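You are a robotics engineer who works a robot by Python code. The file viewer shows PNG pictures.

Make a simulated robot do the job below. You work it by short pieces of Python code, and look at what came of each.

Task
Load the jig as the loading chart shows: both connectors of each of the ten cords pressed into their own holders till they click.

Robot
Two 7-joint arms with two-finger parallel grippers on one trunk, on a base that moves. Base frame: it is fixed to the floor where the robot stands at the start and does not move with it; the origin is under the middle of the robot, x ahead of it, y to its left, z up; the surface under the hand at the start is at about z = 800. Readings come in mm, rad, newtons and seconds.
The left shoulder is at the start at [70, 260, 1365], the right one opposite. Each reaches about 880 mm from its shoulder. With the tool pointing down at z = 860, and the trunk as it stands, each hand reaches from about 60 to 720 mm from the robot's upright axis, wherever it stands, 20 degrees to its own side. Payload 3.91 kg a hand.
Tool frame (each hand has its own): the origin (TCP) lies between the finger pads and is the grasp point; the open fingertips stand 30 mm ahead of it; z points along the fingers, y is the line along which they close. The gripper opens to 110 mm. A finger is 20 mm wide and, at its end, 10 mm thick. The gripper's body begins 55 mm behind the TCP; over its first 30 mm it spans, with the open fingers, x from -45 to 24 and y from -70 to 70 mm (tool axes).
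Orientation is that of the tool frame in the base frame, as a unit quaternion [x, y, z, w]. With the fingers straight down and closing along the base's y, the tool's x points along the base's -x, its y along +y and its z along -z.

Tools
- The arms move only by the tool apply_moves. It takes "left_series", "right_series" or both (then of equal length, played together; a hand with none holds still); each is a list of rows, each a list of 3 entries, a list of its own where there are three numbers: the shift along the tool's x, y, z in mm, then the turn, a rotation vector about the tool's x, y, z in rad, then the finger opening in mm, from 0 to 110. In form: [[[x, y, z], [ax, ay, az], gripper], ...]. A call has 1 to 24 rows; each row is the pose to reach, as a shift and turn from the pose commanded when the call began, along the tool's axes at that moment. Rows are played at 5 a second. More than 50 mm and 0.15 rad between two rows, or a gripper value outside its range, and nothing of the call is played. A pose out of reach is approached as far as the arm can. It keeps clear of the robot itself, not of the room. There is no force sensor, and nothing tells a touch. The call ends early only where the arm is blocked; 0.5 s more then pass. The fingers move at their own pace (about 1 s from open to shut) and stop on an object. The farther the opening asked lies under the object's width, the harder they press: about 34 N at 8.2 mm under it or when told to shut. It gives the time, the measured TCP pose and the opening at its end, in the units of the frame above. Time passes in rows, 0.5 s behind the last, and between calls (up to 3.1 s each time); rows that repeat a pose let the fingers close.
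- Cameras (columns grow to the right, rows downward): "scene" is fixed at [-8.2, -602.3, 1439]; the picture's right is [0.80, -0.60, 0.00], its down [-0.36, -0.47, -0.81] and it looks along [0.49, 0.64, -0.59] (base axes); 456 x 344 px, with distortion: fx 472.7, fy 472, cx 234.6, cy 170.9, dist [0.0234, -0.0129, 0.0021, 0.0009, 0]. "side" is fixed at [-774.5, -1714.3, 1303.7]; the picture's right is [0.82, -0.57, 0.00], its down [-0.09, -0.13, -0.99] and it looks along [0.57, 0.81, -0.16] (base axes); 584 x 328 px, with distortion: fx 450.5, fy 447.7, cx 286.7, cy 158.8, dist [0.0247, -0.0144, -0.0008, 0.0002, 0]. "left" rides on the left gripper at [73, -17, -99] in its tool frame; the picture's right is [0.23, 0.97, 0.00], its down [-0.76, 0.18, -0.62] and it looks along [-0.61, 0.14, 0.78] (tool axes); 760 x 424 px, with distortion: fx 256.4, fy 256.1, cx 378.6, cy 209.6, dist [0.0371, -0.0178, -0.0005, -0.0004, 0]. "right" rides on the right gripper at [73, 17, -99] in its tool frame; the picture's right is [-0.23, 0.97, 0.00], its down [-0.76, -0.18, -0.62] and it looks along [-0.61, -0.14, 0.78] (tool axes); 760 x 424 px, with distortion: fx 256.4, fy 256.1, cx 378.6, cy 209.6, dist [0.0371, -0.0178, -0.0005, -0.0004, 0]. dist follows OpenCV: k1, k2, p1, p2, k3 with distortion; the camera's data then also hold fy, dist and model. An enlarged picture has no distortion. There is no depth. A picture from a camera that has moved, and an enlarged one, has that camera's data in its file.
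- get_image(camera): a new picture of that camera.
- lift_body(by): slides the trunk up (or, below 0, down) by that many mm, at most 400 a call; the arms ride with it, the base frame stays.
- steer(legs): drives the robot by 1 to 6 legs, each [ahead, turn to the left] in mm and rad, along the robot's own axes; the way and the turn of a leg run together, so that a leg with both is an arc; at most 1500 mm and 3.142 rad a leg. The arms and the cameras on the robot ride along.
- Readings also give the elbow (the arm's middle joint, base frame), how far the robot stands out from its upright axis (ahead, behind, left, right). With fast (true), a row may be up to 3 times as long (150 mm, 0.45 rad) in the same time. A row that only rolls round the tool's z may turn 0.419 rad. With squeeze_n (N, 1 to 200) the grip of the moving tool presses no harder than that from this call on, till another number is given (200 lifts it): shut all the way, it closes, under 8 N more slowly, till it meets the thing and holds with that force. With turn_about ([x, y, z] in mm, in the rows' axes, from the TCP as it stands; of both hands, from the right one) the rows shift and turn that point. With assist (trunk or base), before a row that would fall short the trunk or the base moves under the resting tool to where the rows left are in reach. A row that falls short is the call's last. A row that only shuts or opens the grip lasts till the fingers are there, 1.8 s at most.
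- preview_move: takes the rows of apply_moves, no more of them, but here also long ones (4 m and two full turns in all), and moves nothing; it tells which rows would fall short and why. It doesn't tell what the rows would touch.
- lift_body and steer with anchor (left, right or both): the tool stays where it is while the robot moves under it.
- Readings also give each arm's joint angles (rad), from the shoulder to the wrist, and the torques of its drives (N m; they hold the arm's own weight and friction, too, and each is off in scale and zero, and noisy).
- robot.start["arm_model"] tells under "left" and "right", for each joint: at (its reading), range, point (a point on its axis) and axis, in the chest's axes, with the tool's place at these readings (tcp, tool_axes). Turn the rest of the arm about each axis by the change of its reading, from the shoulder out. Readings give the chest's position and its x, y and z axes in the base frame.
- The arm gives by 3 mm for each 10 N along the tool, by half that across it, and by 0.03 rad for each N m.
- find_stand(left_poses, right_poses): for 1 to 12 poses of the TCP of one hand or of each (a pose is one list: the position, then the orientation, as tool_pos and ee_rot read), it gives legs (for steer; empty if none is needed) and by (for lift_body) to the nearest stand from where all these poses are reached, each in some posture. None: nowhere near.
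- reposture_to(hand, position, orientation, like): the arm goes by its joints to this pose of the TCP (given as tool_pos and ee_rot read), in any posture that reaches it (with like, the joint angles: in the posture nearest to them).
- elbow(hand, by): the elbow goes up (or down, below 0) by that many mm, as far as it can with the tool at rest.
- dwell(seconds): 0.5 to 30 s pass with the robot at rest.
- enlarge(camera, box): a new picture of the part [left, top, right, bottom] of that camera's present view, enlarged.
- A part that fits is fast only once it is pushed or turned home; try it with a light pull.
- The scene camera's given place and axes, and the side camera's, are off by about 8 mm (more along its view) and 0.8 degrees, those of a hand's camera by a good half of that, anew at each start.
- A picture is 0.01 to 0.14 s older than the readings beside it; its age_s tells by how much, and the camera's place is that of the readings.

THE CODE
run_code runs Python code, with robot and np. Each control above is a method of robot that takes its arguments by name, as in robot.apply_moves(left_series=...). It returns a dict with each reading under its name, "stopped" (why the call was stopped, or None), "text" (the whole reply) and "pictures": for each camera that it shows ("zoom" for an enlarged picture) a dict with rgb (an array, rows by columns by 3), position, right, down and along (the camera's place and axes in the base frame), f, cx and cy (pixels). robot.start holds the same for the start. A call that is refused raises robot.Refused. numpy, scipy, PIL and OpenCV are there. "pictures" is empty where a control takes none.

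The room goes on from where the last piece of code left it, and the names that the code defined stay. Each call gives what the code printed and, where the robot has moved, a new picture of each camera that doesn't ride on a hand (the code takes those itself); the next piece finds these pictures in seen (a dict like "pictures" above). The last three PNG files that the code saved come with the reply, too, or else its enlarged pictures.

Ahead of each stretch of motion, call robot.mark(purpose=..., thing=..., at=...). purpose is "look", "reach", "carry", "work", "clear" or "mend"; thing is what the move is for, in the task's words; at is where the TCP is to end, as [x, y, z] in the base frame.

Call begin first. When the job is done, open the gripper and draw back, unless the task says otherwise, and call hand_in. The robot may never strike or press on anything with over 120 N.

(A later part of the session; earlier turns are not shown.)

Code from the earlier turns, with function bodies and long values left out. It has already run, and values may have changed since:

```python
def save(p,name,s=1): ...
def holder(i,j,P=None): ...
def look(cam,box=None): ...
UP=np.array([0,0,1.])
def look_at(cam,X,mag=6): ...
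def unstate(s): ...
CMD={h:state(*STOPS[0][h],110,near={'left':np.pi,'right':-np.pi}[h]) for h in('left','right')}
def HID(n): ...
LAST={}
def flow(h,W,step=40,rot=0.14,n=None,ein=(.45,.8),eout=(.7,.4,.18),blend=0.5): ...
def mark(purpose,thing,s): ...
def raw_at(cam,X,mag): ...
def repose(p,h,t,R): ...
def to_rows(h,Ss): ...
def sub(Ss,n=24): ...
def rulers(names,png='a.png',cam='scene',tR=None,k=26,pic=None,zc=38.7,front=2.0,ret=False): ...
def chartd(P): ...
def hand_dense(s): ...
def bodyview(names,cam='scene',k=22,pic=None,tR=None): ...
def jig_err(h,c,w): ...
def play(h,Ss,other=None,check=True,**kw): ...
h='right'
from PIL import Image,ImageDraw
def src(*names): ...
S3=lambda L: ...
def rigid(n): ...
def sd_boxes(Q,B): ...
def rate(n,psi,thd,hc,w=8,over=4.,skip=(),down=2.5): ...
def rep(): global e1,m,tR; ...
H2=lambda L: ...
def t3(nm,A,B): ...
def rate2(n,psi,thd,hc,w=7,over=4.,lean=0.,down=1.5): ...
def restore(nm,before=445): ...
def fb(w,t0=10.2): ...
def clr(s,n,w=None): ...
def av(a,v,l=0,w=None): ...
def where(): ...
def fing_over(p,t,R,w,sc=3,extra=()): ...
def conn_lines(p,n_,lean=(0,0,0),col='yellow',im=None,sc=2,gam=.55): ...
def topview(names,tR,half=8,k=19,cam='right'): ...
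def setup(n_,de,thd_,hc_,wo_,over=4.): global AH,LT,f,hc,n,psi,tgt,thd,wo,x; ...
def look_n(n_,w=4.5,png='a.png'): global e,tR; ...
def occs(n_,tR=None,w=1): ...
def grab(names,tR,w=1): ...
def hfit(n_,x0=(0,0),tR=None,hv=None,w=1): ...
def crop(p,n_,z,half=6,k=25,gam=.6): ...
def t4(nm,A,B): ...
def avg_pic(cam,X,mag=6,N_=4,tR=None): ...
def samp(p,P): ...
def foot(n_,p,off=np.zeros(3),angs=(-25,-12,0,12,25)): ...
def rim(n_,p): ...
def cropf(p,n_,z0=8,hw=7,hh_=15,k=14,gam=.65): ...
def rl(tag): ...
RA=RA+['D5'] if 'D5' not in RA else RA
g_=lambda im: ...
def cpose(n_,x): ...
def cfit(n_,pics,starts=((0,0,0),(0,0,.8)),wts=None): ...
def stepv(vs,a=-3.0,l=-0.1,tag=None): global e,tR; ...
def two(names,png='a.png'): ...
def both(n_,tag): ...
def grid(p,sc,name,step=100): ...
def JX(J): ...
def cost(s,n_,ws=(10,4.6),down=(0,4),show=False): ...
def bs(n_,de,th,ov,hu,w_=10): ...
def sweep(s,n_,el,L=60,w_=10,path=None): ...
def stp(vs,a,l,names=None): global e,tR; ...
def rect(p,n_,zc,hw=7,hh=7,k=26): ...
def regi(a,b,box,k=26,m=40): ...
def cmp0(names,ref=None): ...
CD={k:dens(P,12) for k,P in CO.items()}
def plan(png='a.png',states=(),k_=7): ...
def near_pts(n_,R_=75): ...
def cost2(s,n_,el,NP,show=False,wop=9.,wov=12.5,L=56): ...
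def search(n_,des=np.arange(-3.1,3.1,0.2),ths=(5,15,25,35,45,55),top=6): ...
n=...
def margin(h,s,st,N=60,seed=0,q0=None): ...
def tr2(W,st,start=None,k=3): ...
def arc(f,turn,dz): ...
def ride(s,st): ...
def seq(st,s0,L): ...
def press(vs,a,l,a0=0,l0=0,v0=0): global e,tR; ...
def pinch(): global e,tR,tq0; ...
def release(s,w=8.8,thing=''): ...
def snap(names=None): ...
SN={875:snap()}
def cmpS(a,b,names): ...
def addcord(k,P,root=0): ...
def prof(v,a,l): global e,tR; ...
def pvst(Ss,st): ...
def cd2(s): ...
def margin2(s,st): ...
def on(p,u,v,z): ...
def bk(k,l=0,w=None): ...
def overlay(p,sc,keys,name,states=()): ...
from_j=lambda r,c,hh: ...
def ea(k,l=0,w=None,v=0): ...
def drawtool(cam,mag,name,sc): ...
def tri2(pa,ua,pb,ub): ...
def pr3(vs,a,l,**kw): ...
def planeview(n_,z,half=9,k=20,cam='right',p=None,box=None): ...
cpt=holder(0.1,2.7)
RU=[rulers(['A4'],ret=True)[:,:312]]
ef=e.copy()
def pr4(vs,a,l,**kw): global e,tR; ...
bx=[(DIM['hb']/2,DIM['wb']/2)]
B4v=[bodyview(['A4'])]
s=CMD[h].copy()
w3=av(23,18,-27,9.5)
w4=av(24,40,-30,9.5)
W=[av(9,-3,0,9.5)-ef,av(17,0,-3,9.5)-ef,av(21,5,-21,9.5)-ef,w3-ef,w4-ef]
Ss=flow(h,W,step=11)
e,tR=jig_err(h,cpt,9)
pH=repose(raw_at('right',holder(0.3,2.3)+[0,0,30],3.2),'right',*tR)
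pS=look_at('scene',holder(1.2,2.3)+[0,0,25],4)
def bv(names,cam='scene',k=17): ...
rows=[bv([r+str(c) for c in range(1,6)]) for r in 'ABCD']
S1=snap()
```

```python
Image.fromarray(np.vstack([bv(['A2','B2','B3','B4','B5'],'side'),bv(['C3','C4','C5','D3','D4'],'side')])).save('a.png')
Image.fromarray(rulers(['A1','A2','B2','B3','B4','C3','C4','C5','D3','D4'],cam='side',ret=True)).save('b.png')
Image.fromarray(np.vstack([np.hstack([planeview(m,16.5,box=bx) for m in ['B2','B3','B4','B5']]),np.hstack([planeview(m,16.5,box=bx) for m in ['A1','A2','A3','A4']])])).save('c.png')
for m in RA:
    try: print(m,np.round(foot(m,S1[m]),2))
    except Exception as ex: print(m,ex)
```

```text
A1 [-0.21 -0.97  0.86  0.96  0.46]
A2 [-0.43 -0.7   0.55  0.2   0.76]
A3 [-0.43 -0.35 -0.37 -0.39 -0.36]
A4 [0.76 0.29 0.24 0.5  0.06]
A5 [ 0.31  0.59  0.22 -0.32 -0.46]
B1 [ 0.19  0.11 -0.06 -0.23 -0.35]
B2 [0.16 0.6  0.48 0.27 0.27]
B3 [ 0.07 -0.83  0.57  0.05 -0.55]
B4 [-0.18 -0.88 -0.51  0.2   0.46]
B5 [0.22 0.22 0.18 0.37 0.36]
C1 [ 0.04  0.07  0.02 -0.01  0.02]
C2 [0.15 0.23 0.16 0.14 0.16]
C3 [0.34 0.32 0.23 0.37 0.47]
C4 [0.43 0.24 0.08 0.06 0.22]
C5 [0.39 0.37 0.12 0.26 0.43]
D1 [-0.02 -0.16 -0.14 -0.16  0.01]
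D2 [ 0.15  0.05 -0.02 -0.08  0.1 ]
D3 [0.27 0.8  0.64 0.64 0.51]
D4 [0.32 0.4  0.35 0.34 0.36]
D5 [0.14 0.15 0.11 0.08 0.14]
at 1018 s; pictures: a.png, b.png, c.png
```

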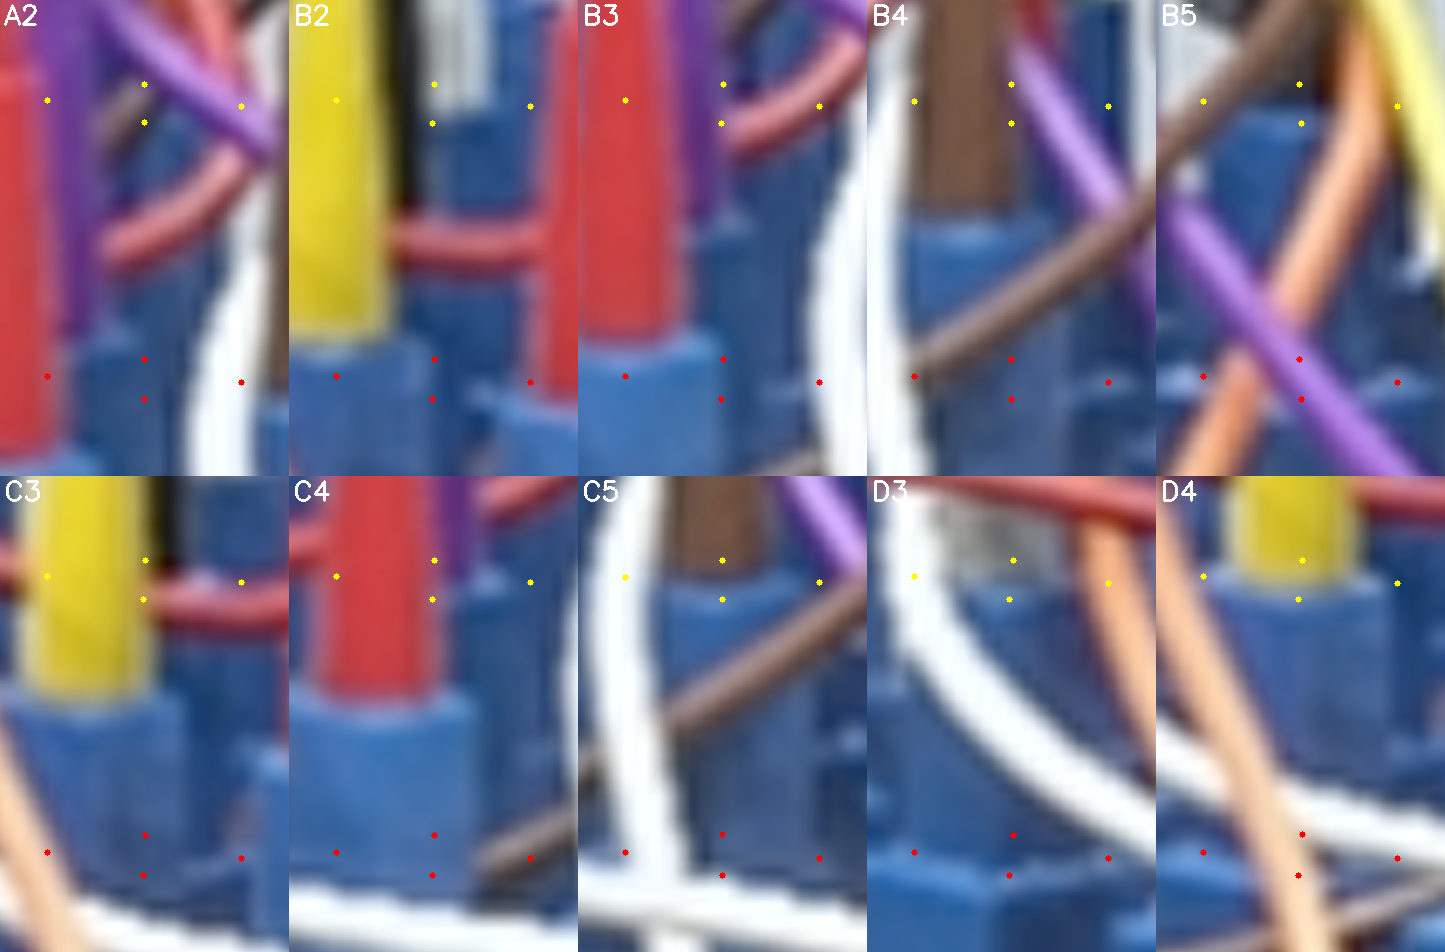

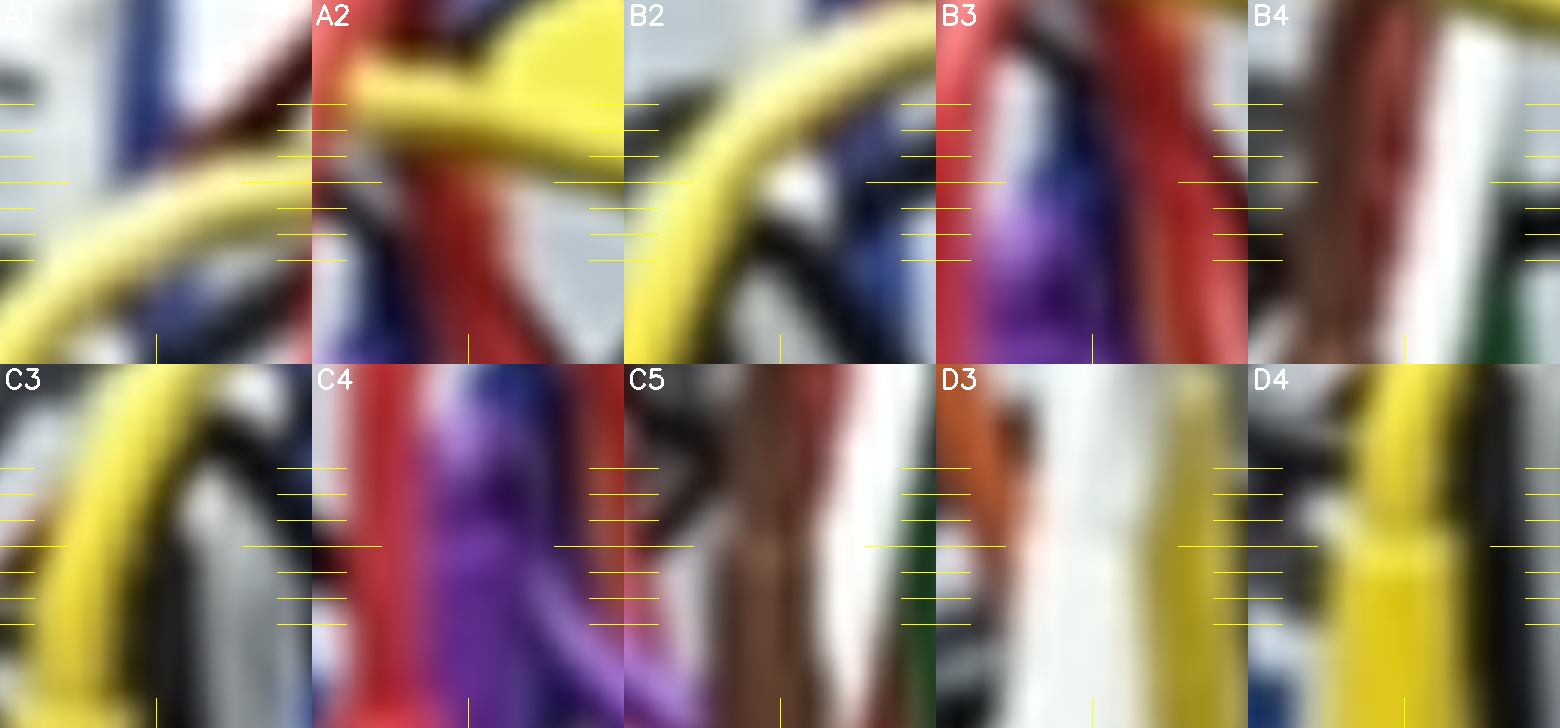

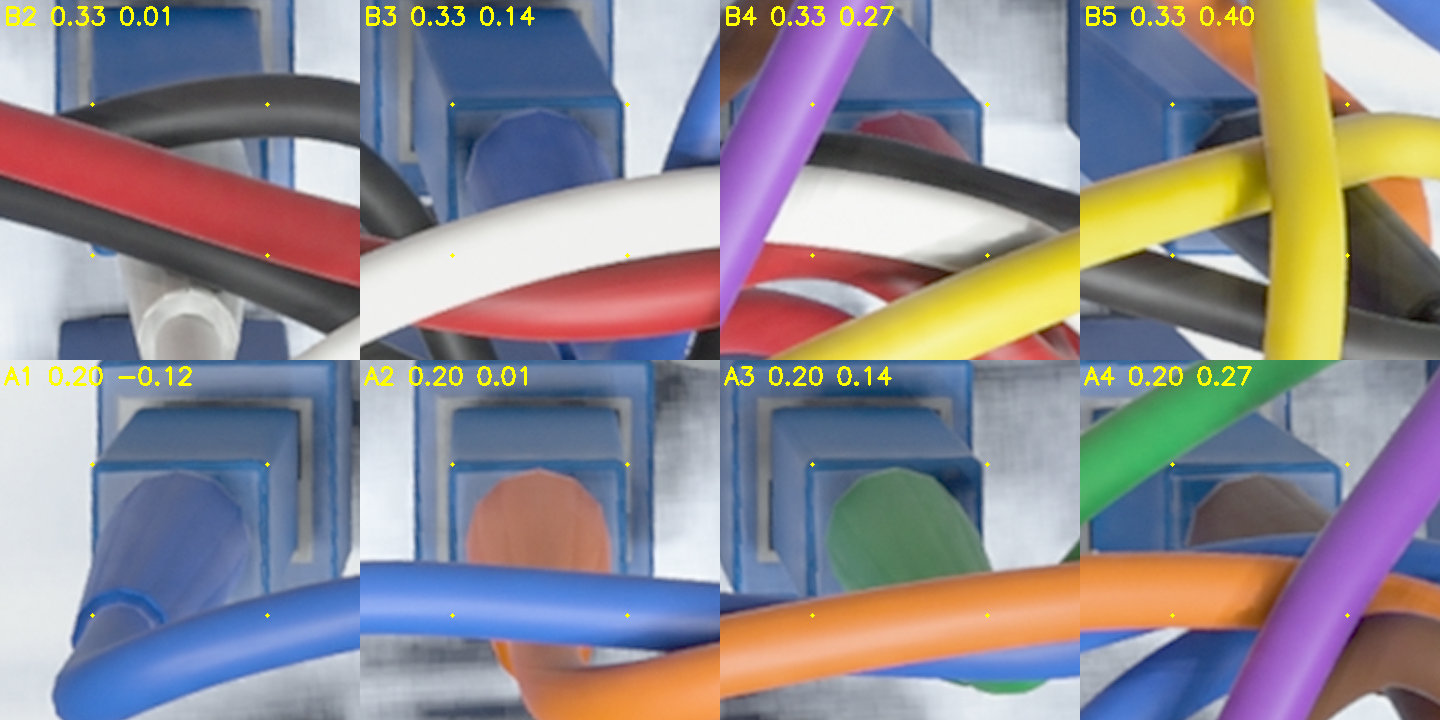

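```python
HV={'back':{m:repose(raw_at('right',holder(*HID(m))+14*UP,6),'right',*tR) for m in RA}}
# line of sight test: cords and boots between a camera place and a connector's body top
allP=np.vstack([CD[k] for k in CD]);
def vis(m,C):
    H=holder(*HID(m));v=C-H;v[2]=0;v/=np.linalg.norm(v);sd=np.cross(UP,v);out=[]
    others=np.array([holder(*HID(o))+z*UP for o in RA if o!=m for z in np.arange(0,39,2.)]);rad=np.array([5.2 if z<17 else 3.6-(z-17)*.066 for o in RA if o!=m for z in np.arange(0,39,2.)])
    for q in (H+16.5*UP+3.6*v,H+16.5*UP+4*v+3*sd,H+16.5*UP+4*v-3*sd,H+4.5*v):
        u=C-q;u/=np.linalg.norm(u);ok=True
        for P,r in((allP,2.2),(others,rad)):
            d=P-q;t=d@u;dist=np.linalg.norm(d-np.outer(t,u),axis=1);ok&=not np.any((t>1)&(dist<r))
        out.append(ok)
    return sum(out)
ms=['B2','B3','B4','C3','C4','D3','A2']
res=[]
for x_ in range(200,380,15):
    for y_ in range(-20,260,15):
        for z_ in (1010,1040,1070):
            C=np.array([x_,y_,z_],float);v=[vis(m,C) for m in ms];sl=np.linalg.norm((C-holder(1,2))[:2])/(z_-875)
            res.append((2*v[1]+2*v[2]+sum(v)+3*min(sl,1),x_,y_,z_,v,round(sl,2)))
res.sort(reverse=True);[print(r) for r in res[:14]];print(CMD[h])
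```

```text
(np.float64(37.74521605002159), 350, 130, 1010, [4, 4, 4, 1, 3, 1, 3], np.float64(0.58))
(np.float64(37.04014929224477), 320, 175, 1070, [4, 4, 3, 4, 3, 0, 3], np.float64(0.68))
(36, 215, 250, 1040, [1, 4, 4, 4, 1, 3, 0], np.float64(1.56))
(35, 245, 235, 1040, [1, 4, 4, 4, 0, 3, 0], np.float64(1.37))
(35, 245, 220, 1010, [1, 4, 4, 4, 0, 3, 0], np.float64(1.59))
(35, 230, 235, 1040, [1, 4, 4, 4, 0, 3, 0], np.float64(1.43))
(34, 260, 205, 1010, [0, 4, 4, 4, 0, 3, 0], np.float64(1.43))
(34, 230, 250, 1040, [1, 4, 4, 3, 0, 3, 0], np.float64(1.5))
(np.float64(33.23738540085165), 320, 190, 1070, [4, 4, 2, 4, 2, 0, 3], np.float64(0.75))
(np.float64(33.03553564128519), 335, 160, 1040, [4, 4, 2, 4, 2, 0, 3], np.float64(0.68))
(33, 260, 220, 1010, [1, 4, 3, 3, 2, 3, 0], np.float64(1.52))
(33, 245, 205, 1010, [0, 3, 4, 4, 2, 3, 0], np.float64(1.51))
(33, 215, 250, 1070, [1, 3, 4, 4, 1, 3, 0], np.float64(1.32))
(33, 215, 235, 1040, [0, 3, 4, 4, 2, 3, 0], np.float64(1.49))
[441.48  77.   917.32  -2.75   0.58   0.     9.5 ]
at 1018 s; pictures: 11792_zoom.png, 11794_zoom.png, 11796_zoom.png
```

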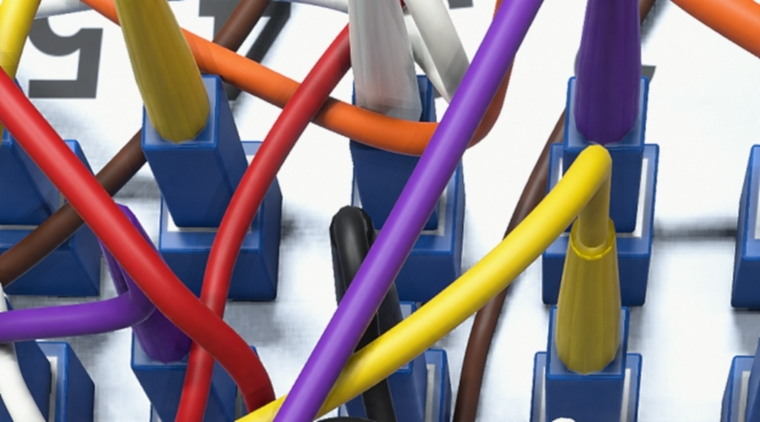

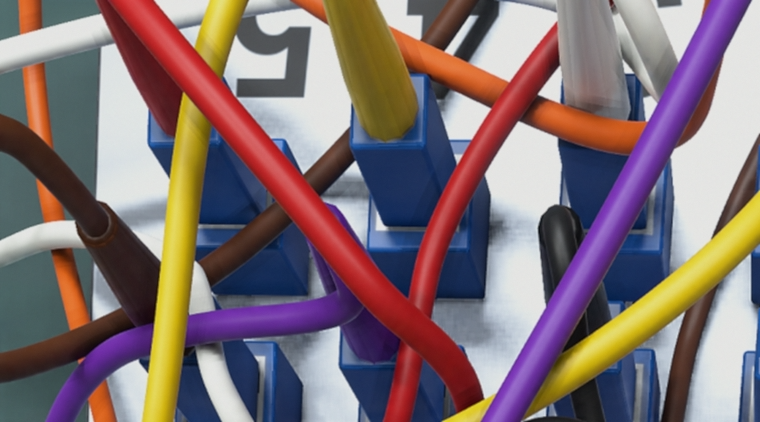

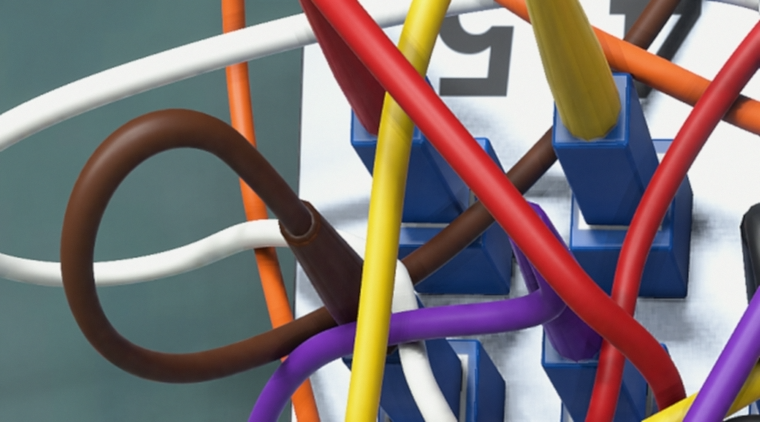

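```python
def cam_state(C,psi_,thd_,w):
    s=np.array([0,0,0,psi_,np.radians(thd_),0,w],float);t,R=unstate(s);s[:3]=np.array(C)-(t+R@np.array([73,17,-99.]));return s
sA=cam_state((322,172,1070),-1.25,30,25);sB=cam_state((222,245,1060),-1.0,38,60)
print(sA,sB)
u1=CMD[h].copy();u1[:3]=[436,88,948];u1[3]=-2.5;u1[4]=0.5
u2=u1.copy();u2[:3]=[385,135,950];u2[3]=-1.85
Ss=flow(h,[u1,u2,sA],step=34)
print([(clr(s,'A4')[1],round(chartd(hand_dense(s)))) for s in Ss])
mark('clear','the loaded jig',sB)
play(h,Ss)
cpt=holder(1.5,1.5)
e,tR=jig_err(h,cpt,25)
HV['fl']={m:repose(raw_at('right',holder(*HID(m))+14*UP,6),'right',*tR) for m in RA}
pH=repose(raw_at('right',holder(1.5,2)+[0,0,20],3),'right',*tR);save(pH,'a.png',2)
Image.fromarray(np.vstack([np.hstack([planeview(r+str(c),16.5,half=7.5,box=bx,p=HV['fl'][r+str(c)]) for c in range(1,6)]) for r in 'ABCD'])).save('b.png')
Image.fromarray(np.vstack([np.hstack([planeview(r+str(c),16.5,half=7.5,box=bx,p=HV['back'][r+str(c)]) for c in range(1,6)]) for r in 'ABCD'])).save('c.png')
```

```text
[338.54 176.15 921.78  -1.25   0.52   0.    25.  ] [248.14 235.76 913.4   -1.     0.66   0.    60.  ]
[({}, 43), ({}, 50), ({}, 58), ({}, 66), ({}, 75), ({}, 84), ({}, 95), ({}, 106), ({}, 118), ({}, 130), ({}, 143), ({}, 153), ({}, 159), ({}, 162)]
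t=1020.9 right tip [338.68 177.35 921.25] err [ 0.14  1.2  -0.54] [-0.0014, -0.0039, -0.008] w 27.5 q [ 1.28  0.8  -2.25  1.99 -1.36 -0.43  1.86] chest 1428.0
jig fit [41] 0.16 err [-0.79  1.23  0.09] [-0.0019, -0.0041, -0.0083]
at 1021 s; pictures: scene, side, a.png, b.png, c.png
```

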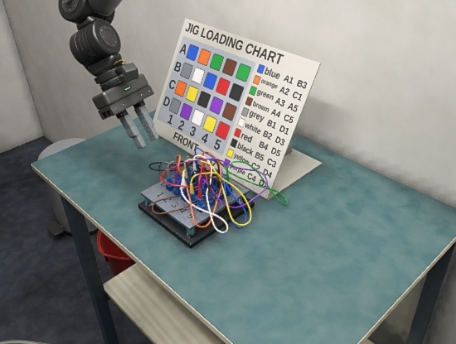

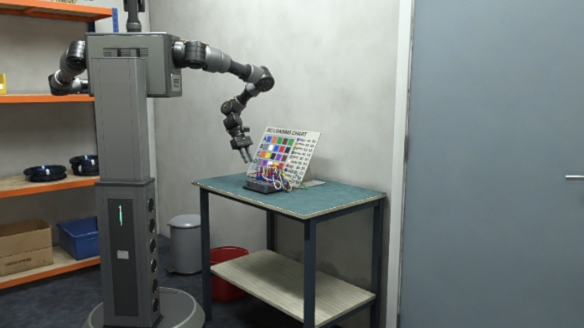

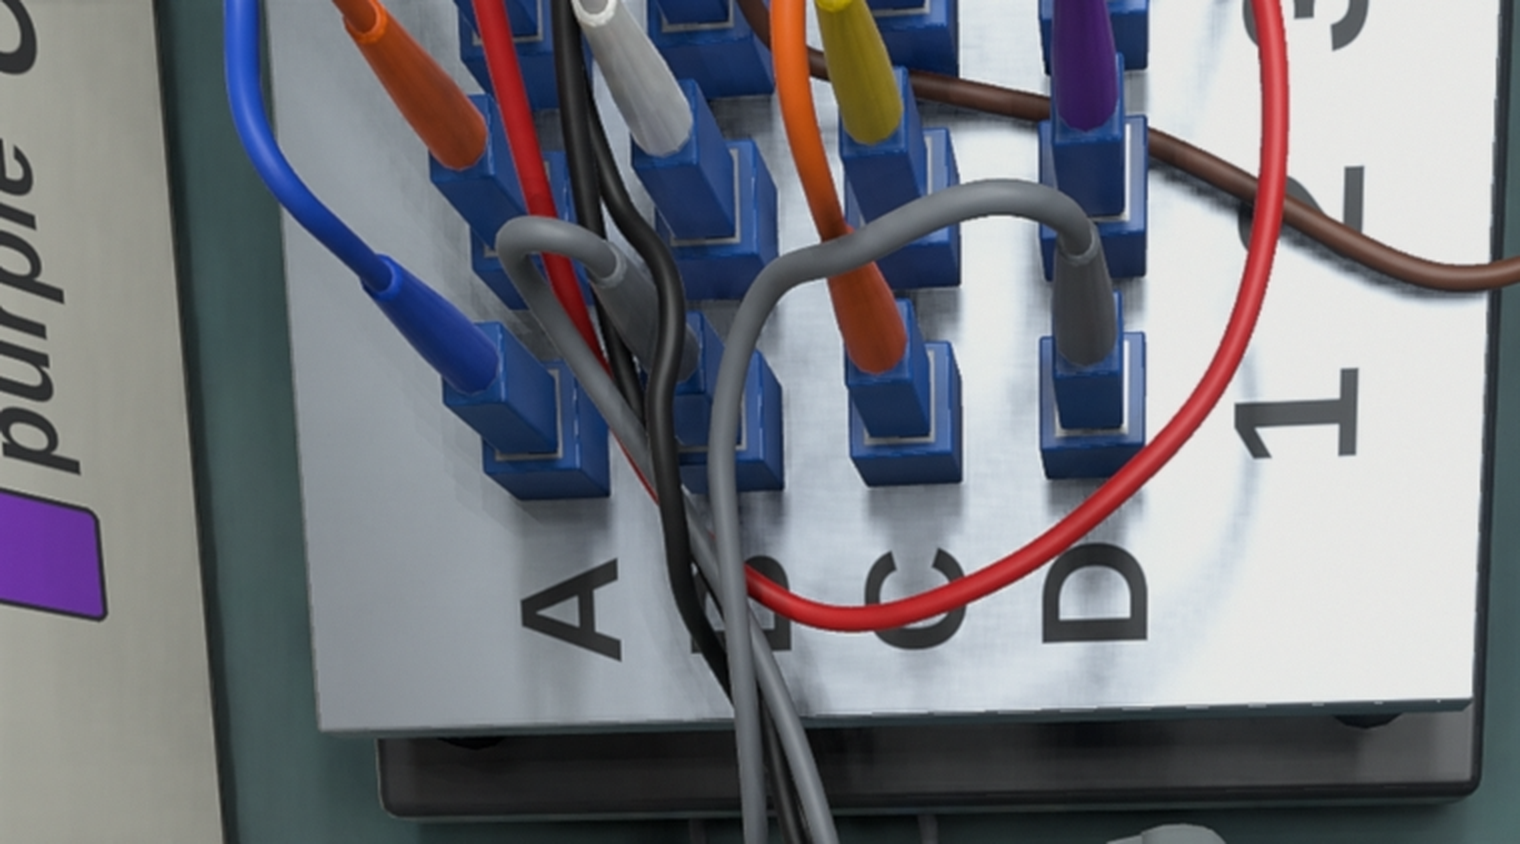

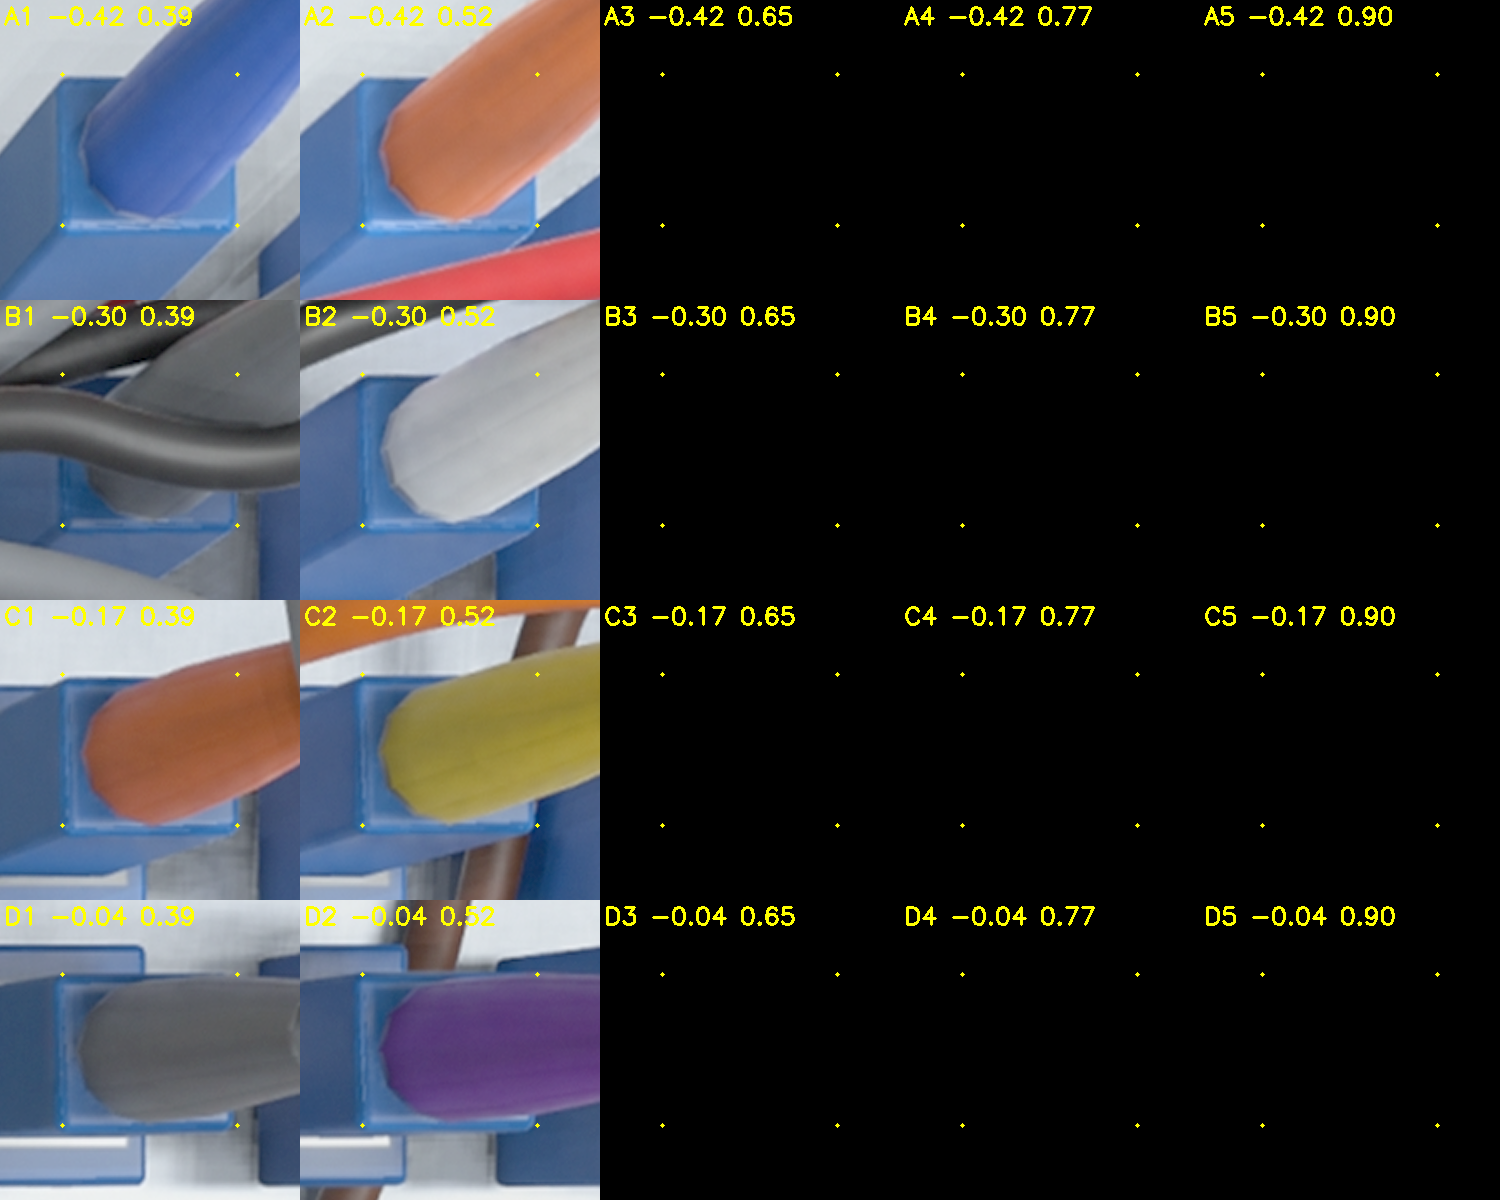

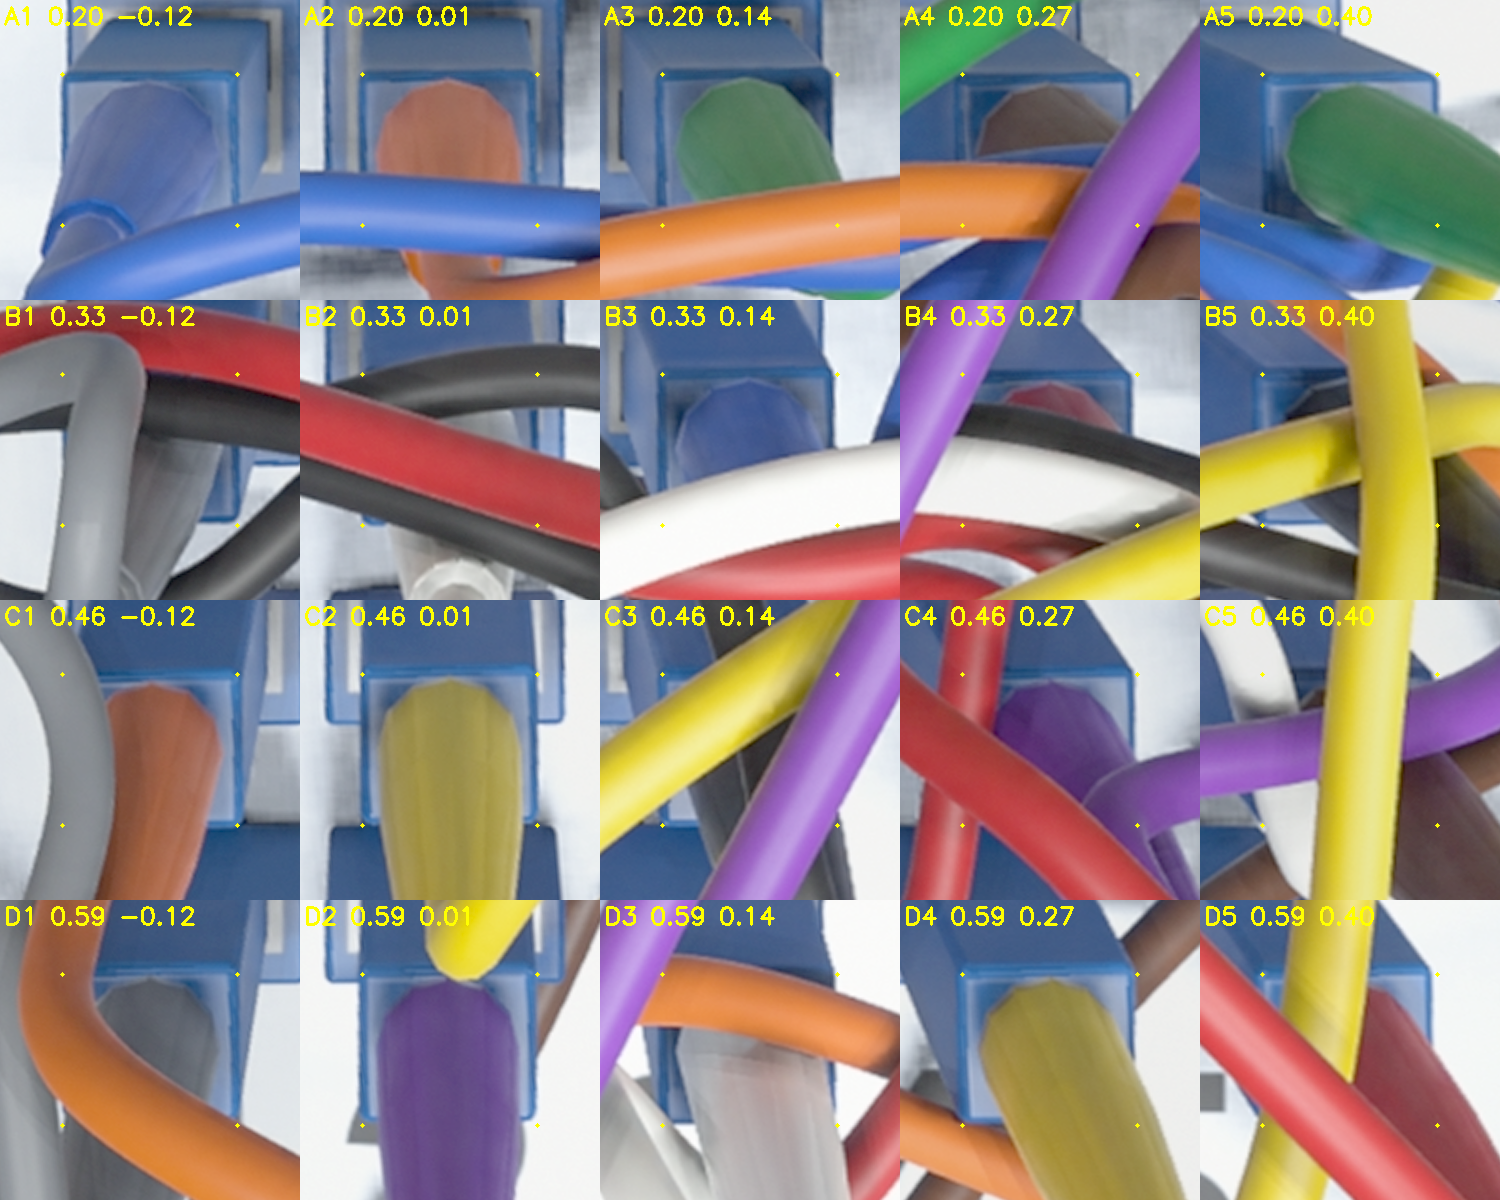

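```python
p0=robot.get_image(camera='right')['pictures']['right']
def infov(s,m):
    t,R=unstate(s);d=R.T@(holder(*HID(m))+14*UP-t)-[73,17,-99];z=d@[-.61,-.14,.78];return abs(d@[-.23,.97,0]/z)<1.3 and abs(d@[-.76,-.18,-.62]/z)<0.72
for C in [(245,235,1040),(230,235,1040),(215,250,1050)]:
    print(C,[vis(m,np.array(C,float)) for m in ms])
    for ps in (-0.8,-1.1,-1.4,-1.7,-2.0):
        for th in (40,50,60):
            s=cam_state(C,ps,th,50)
            if all(infov(s,m) for m in ('B3','B4','C3','C4','D3','B5','D4')):
                t=robot.preview_move(right_series=to_rows(h,sub(flow(h,[s],step=34))))['text'];print('  ',ps,th,np.round(s[:3]),t[:90].replace('\n',' '))
```

```text
(245, 235, 1040) [1, 4, 4, 4, 0, 3, 0]
   -1.1 60 [294. 176. 912.] right hand would fall short: row 6, 7 (row 6: joint 3, 5 at its end (1 is at the shoulder)
   -1.4 60 [275. 164. 912.] every row is in reach
   -1.7 50 [255. 181. 901.] every row is in reach
   -1.7 60 [252. 158. 912.] every row is in reach
   -2.0 40 [249. 203. 894.] every row is in reach
   -2.0 50 [239. 181. 901.] every row is in reach
   -2.0 60 [229. 160. 912.] every row is in reach
(230, 235, 1040) [1, 4, 4, 4, 0, 3, 0]
   -1.1 60 [279. 176. 912.] right hand would fall short: row 6, 7 (row 6: joint 3, 5 at its end (1 is at the shoulder)
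   -1.4 60 [260. 164. 912.] every row is in reach
   -1.7 50 [240. 181. 901.] every row is in reach
   -1.7 60 [237. 158. 912.] every row is in reach
   -2.0 40 [234. 203. 894.] every row is in reach
   -2.0 50 [224. 181. 901.] every row is in reach
   -2.0 60 [214. 160. 912.] every row is in reach
(215, 250, 1050) [1, 4, 4, 4, 1, 3, 0]
   -1.1 60 [264. 191. 922.] right hand would fall short: row 7 (row 7: joint 3, 5 at its end (1 is at the shoulder); s
   -1.4 60 [245. 179. 922.] every row is in reach
   -1.7 50 [225. 196. 911.] every row is in reach
   -1.7 60 [222. 173. 922.] every row is in reach
   -2.0 40 [219. 218. 904.] every row is in reach
   -2.0 50 [209. 196. 911.] every row is in reach
   -2.0 60 [199. 175. 922.] every row is in reach
at 1021 s; pictures: scene, side
```

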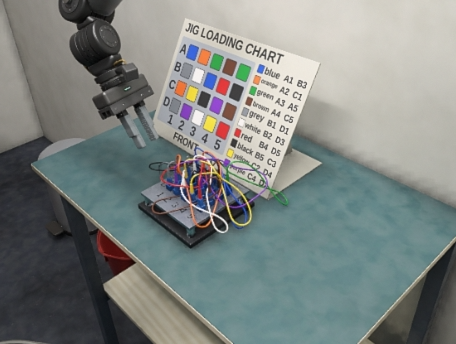

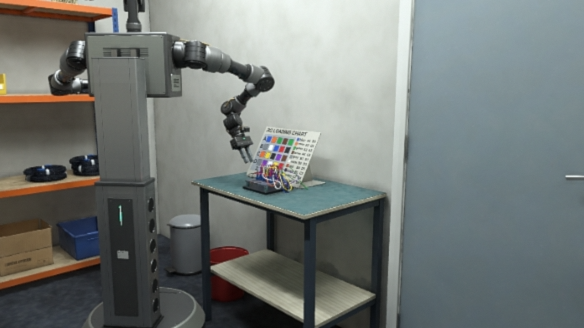

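```python
sB=cam_state((230,236,1042),-1.7,50,55)
mark('clear','the loaded jig',sB)
play(h,flow(h,[sB],step=34))
try:
    e,tR=jig_err(h,cpt,55)
except Exception as ex: print('fit',ex);src('tool_by_jig')
HV['fl2']={m:repose(raw_at('right',holder(*HID(m))+14*UP,6),'right',*tR) for m in RA}
pH=repose(raw_at('right',holder(1.5,2)+[0,0,20],3.6),'right',*tR);save(pH,'a.png',2)
rows=[np.hstack([bodyview([r+str(c)],k=17,pic=HV['fl2'][r+str(c)]) for c in range(1,6)]) for r in 'ABCD']
Image.fromarray(np.vstack(rows[:2])).save('b.png');Image.fromarray(np.vstack(rows[2:])).save('c.png')
```

```text
t=1022.8 right tip [239.6  184.13 904.94] err [-0.57  1.78  1.78] [-0.0035, 0.0011, -0.0045] w 55.4 q [ 1.18  0.47 -2.32  1.73 -1.36  0.09  2.31] chest 1428.7
jig fit [58] 0.14 err [-0.58  2.06  0.9 ] [-0.0045, 0.0006, -0.0036]
at 1023 s; pictures: scene, side, a.png, b.png, c.png
```

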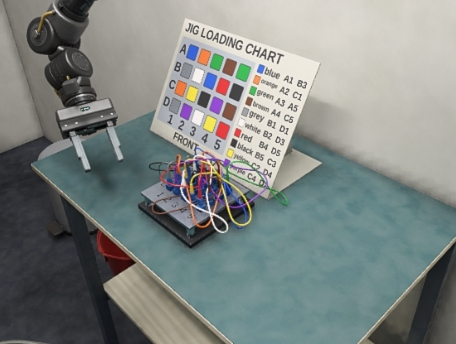

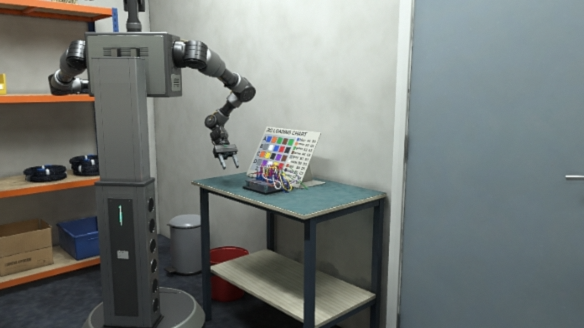

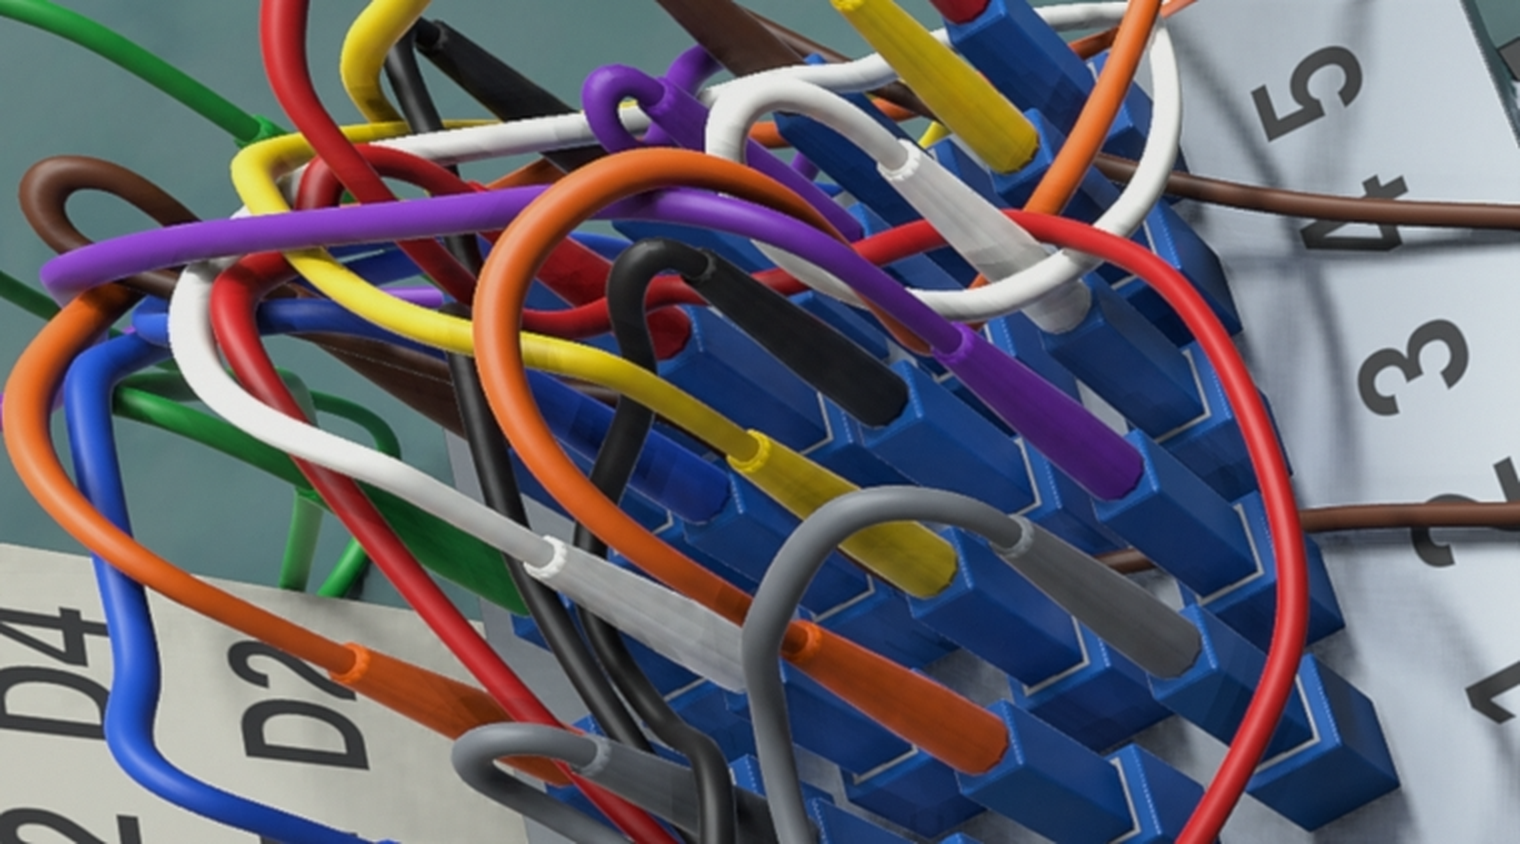

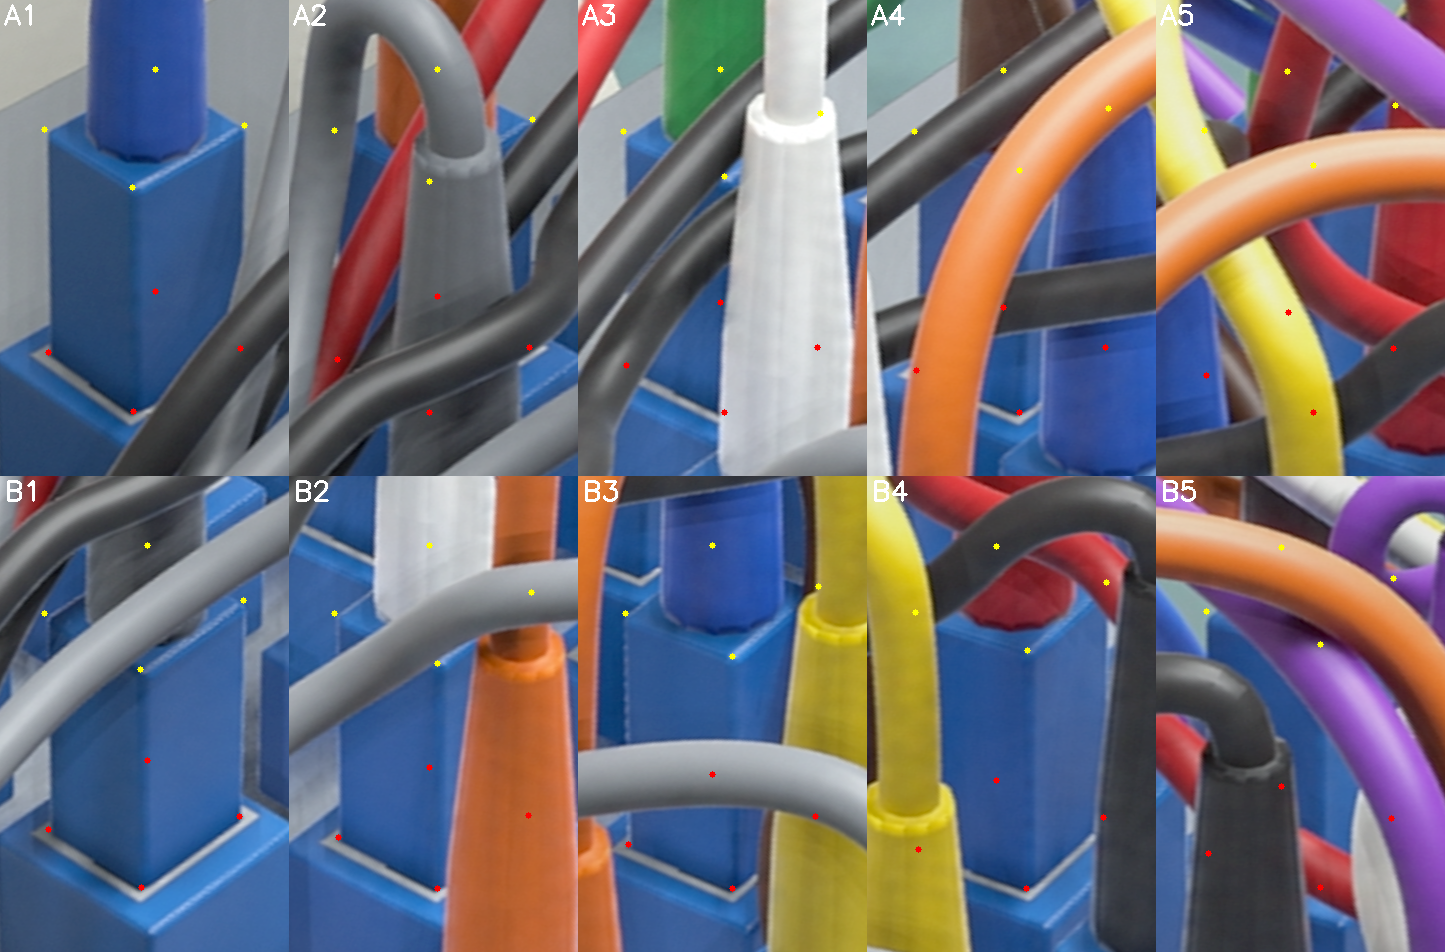

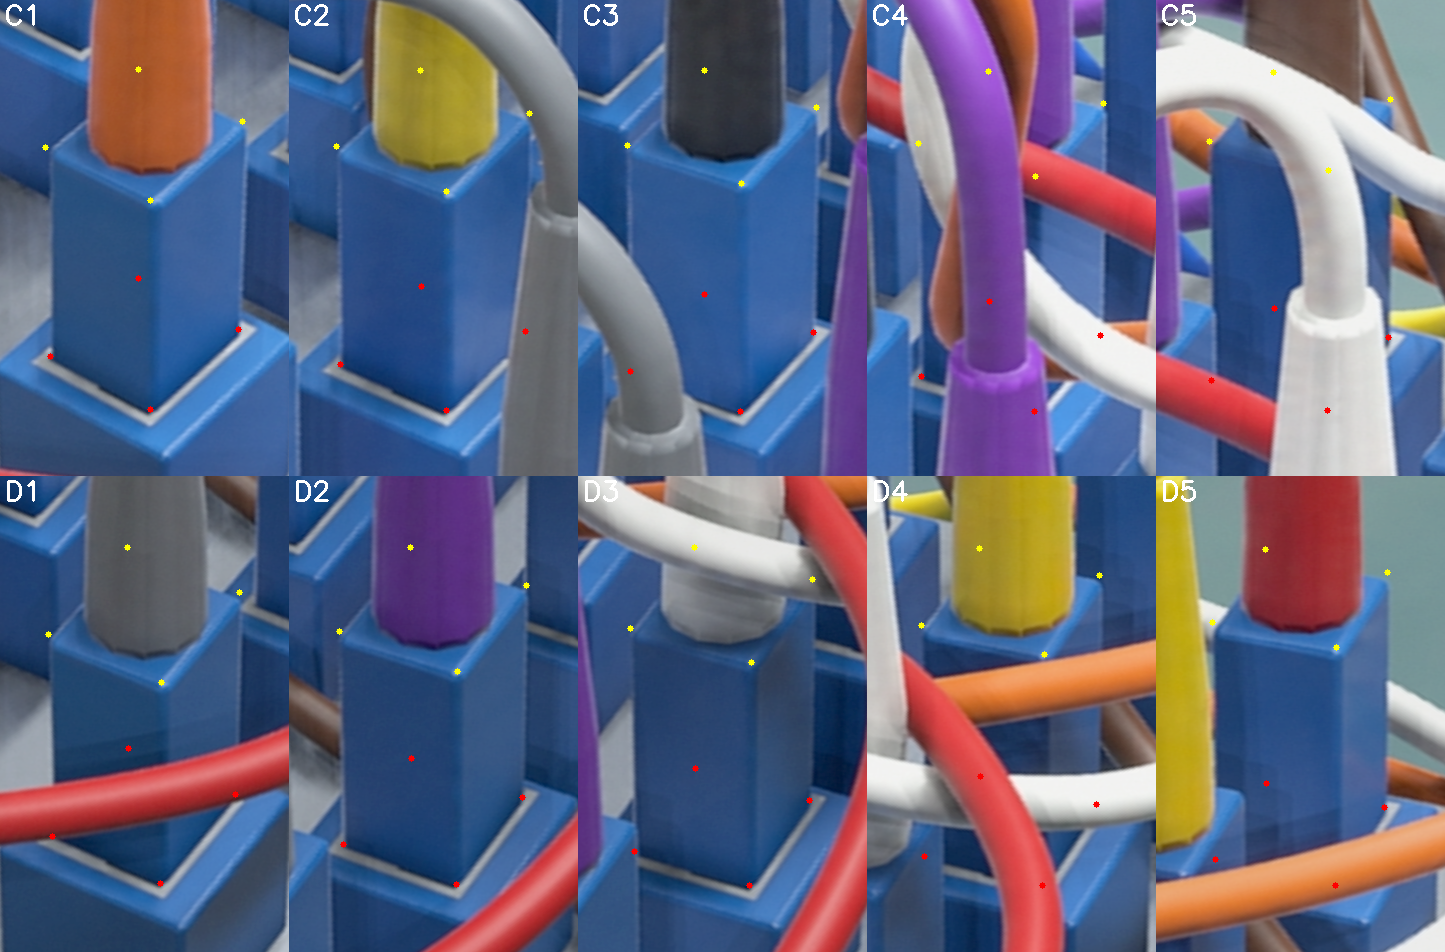

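```python
sC=CMD[h].copy();sC[:3]=[190,235,1010];sC[4]=0.6;sC[6]=80
mark('clear','the loaded jig',sC)
play(h,flow(h,[sC],step=40))
p=look('scene',[130,10,340,260]);save(p,'a.png',3)
Image.fromarray(rulers(RA,ret=True)).save('b.png')
S2=snap();cmpS(S1,S2,RA)
print({k:v for k,v in LAST.items() if 'gripper' in k or 'tool_pos' in k})
```

```text
t=1024.7 right tip [ 190.67  234.25 1011.39] err [ 0.67 -0.75  1.39] [-0.003, -0.0011, -0.0068] w 82.7 q [ 1.48  0.48 -2.26  2.33 -1.27  0.01  2.78] chest 1427.0
A1 [(0.0, 0.0, 0.98), (0.0, 0.0, 1.0)]
A2 [(0.0, 0.0, 0.99), (0.0, 0.0, 0.99)]
A3 [(0.0, 0.0, 0.99), (0.0, 0.0, 1.0)]
A4 [(0.0, 0.0, 1.0), (0.0, 0.0, 1.0)]
A5 [(0.0, 0.0, 1.0), (0.0, 0.0, 1.0)]
B1 [(-0.04, 0.0, 0.96), (0.0, 0.0, 0.97)]
B2 [(0.0, 0.0, 1.0), (0.0, 0.0, 0.99)]
B3 [(0.0, -0.04, 0.99), (0.0, 0.0, 0.98)]
B4 [(0.0, 0.0, 1.0), (0.0, 0.0, 1.0)]
B5 [(0.0, 0.0, 1.0), (0.0, 0.0, 1.0)]
C1 [(0.0, 0.0, 0.99), (0.0, 0.0, 0.99)]
C2 [(0.0, 0.0, 0.99), (0.0, 0.04, 0.99)]
C3 [(0.0, 0.0, 0.99), (0.0, 0.0, 1.0)]
C4 [(0.0, 0.0, 1.0), (0.0, 0.0, 1.0)]
C5 [(0.0, 0.0, 1.0), (0.0, 0.0, 1.0)]
D1 [(0.0, 0.0, 0.87), (0.0, 0.0, 0.99)]
D2 [(0.0, 0.0, 0.97), (0.0, 0.0, 0.99)]
D3 [(0.0, 0.0, 1.0), (0.0, 0.0, 1.0)]
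D4 [(0.0, 0.0, 0.99), (0.0, 0.0, 1.0)]
D5 [(0.0, 0.0, 0.99), (0.0, 0.0, 1.0)]
{'left_tool_pos': [-32.1, 770.8, 1078.6], 'left_gripper_width': 20.3, 'right_tool_pos': [192.1, 252.2, 1037.2], 'right_gripper_width': 82.7}
at 1025 s; pictures: scene, side, a.png, b.png
```

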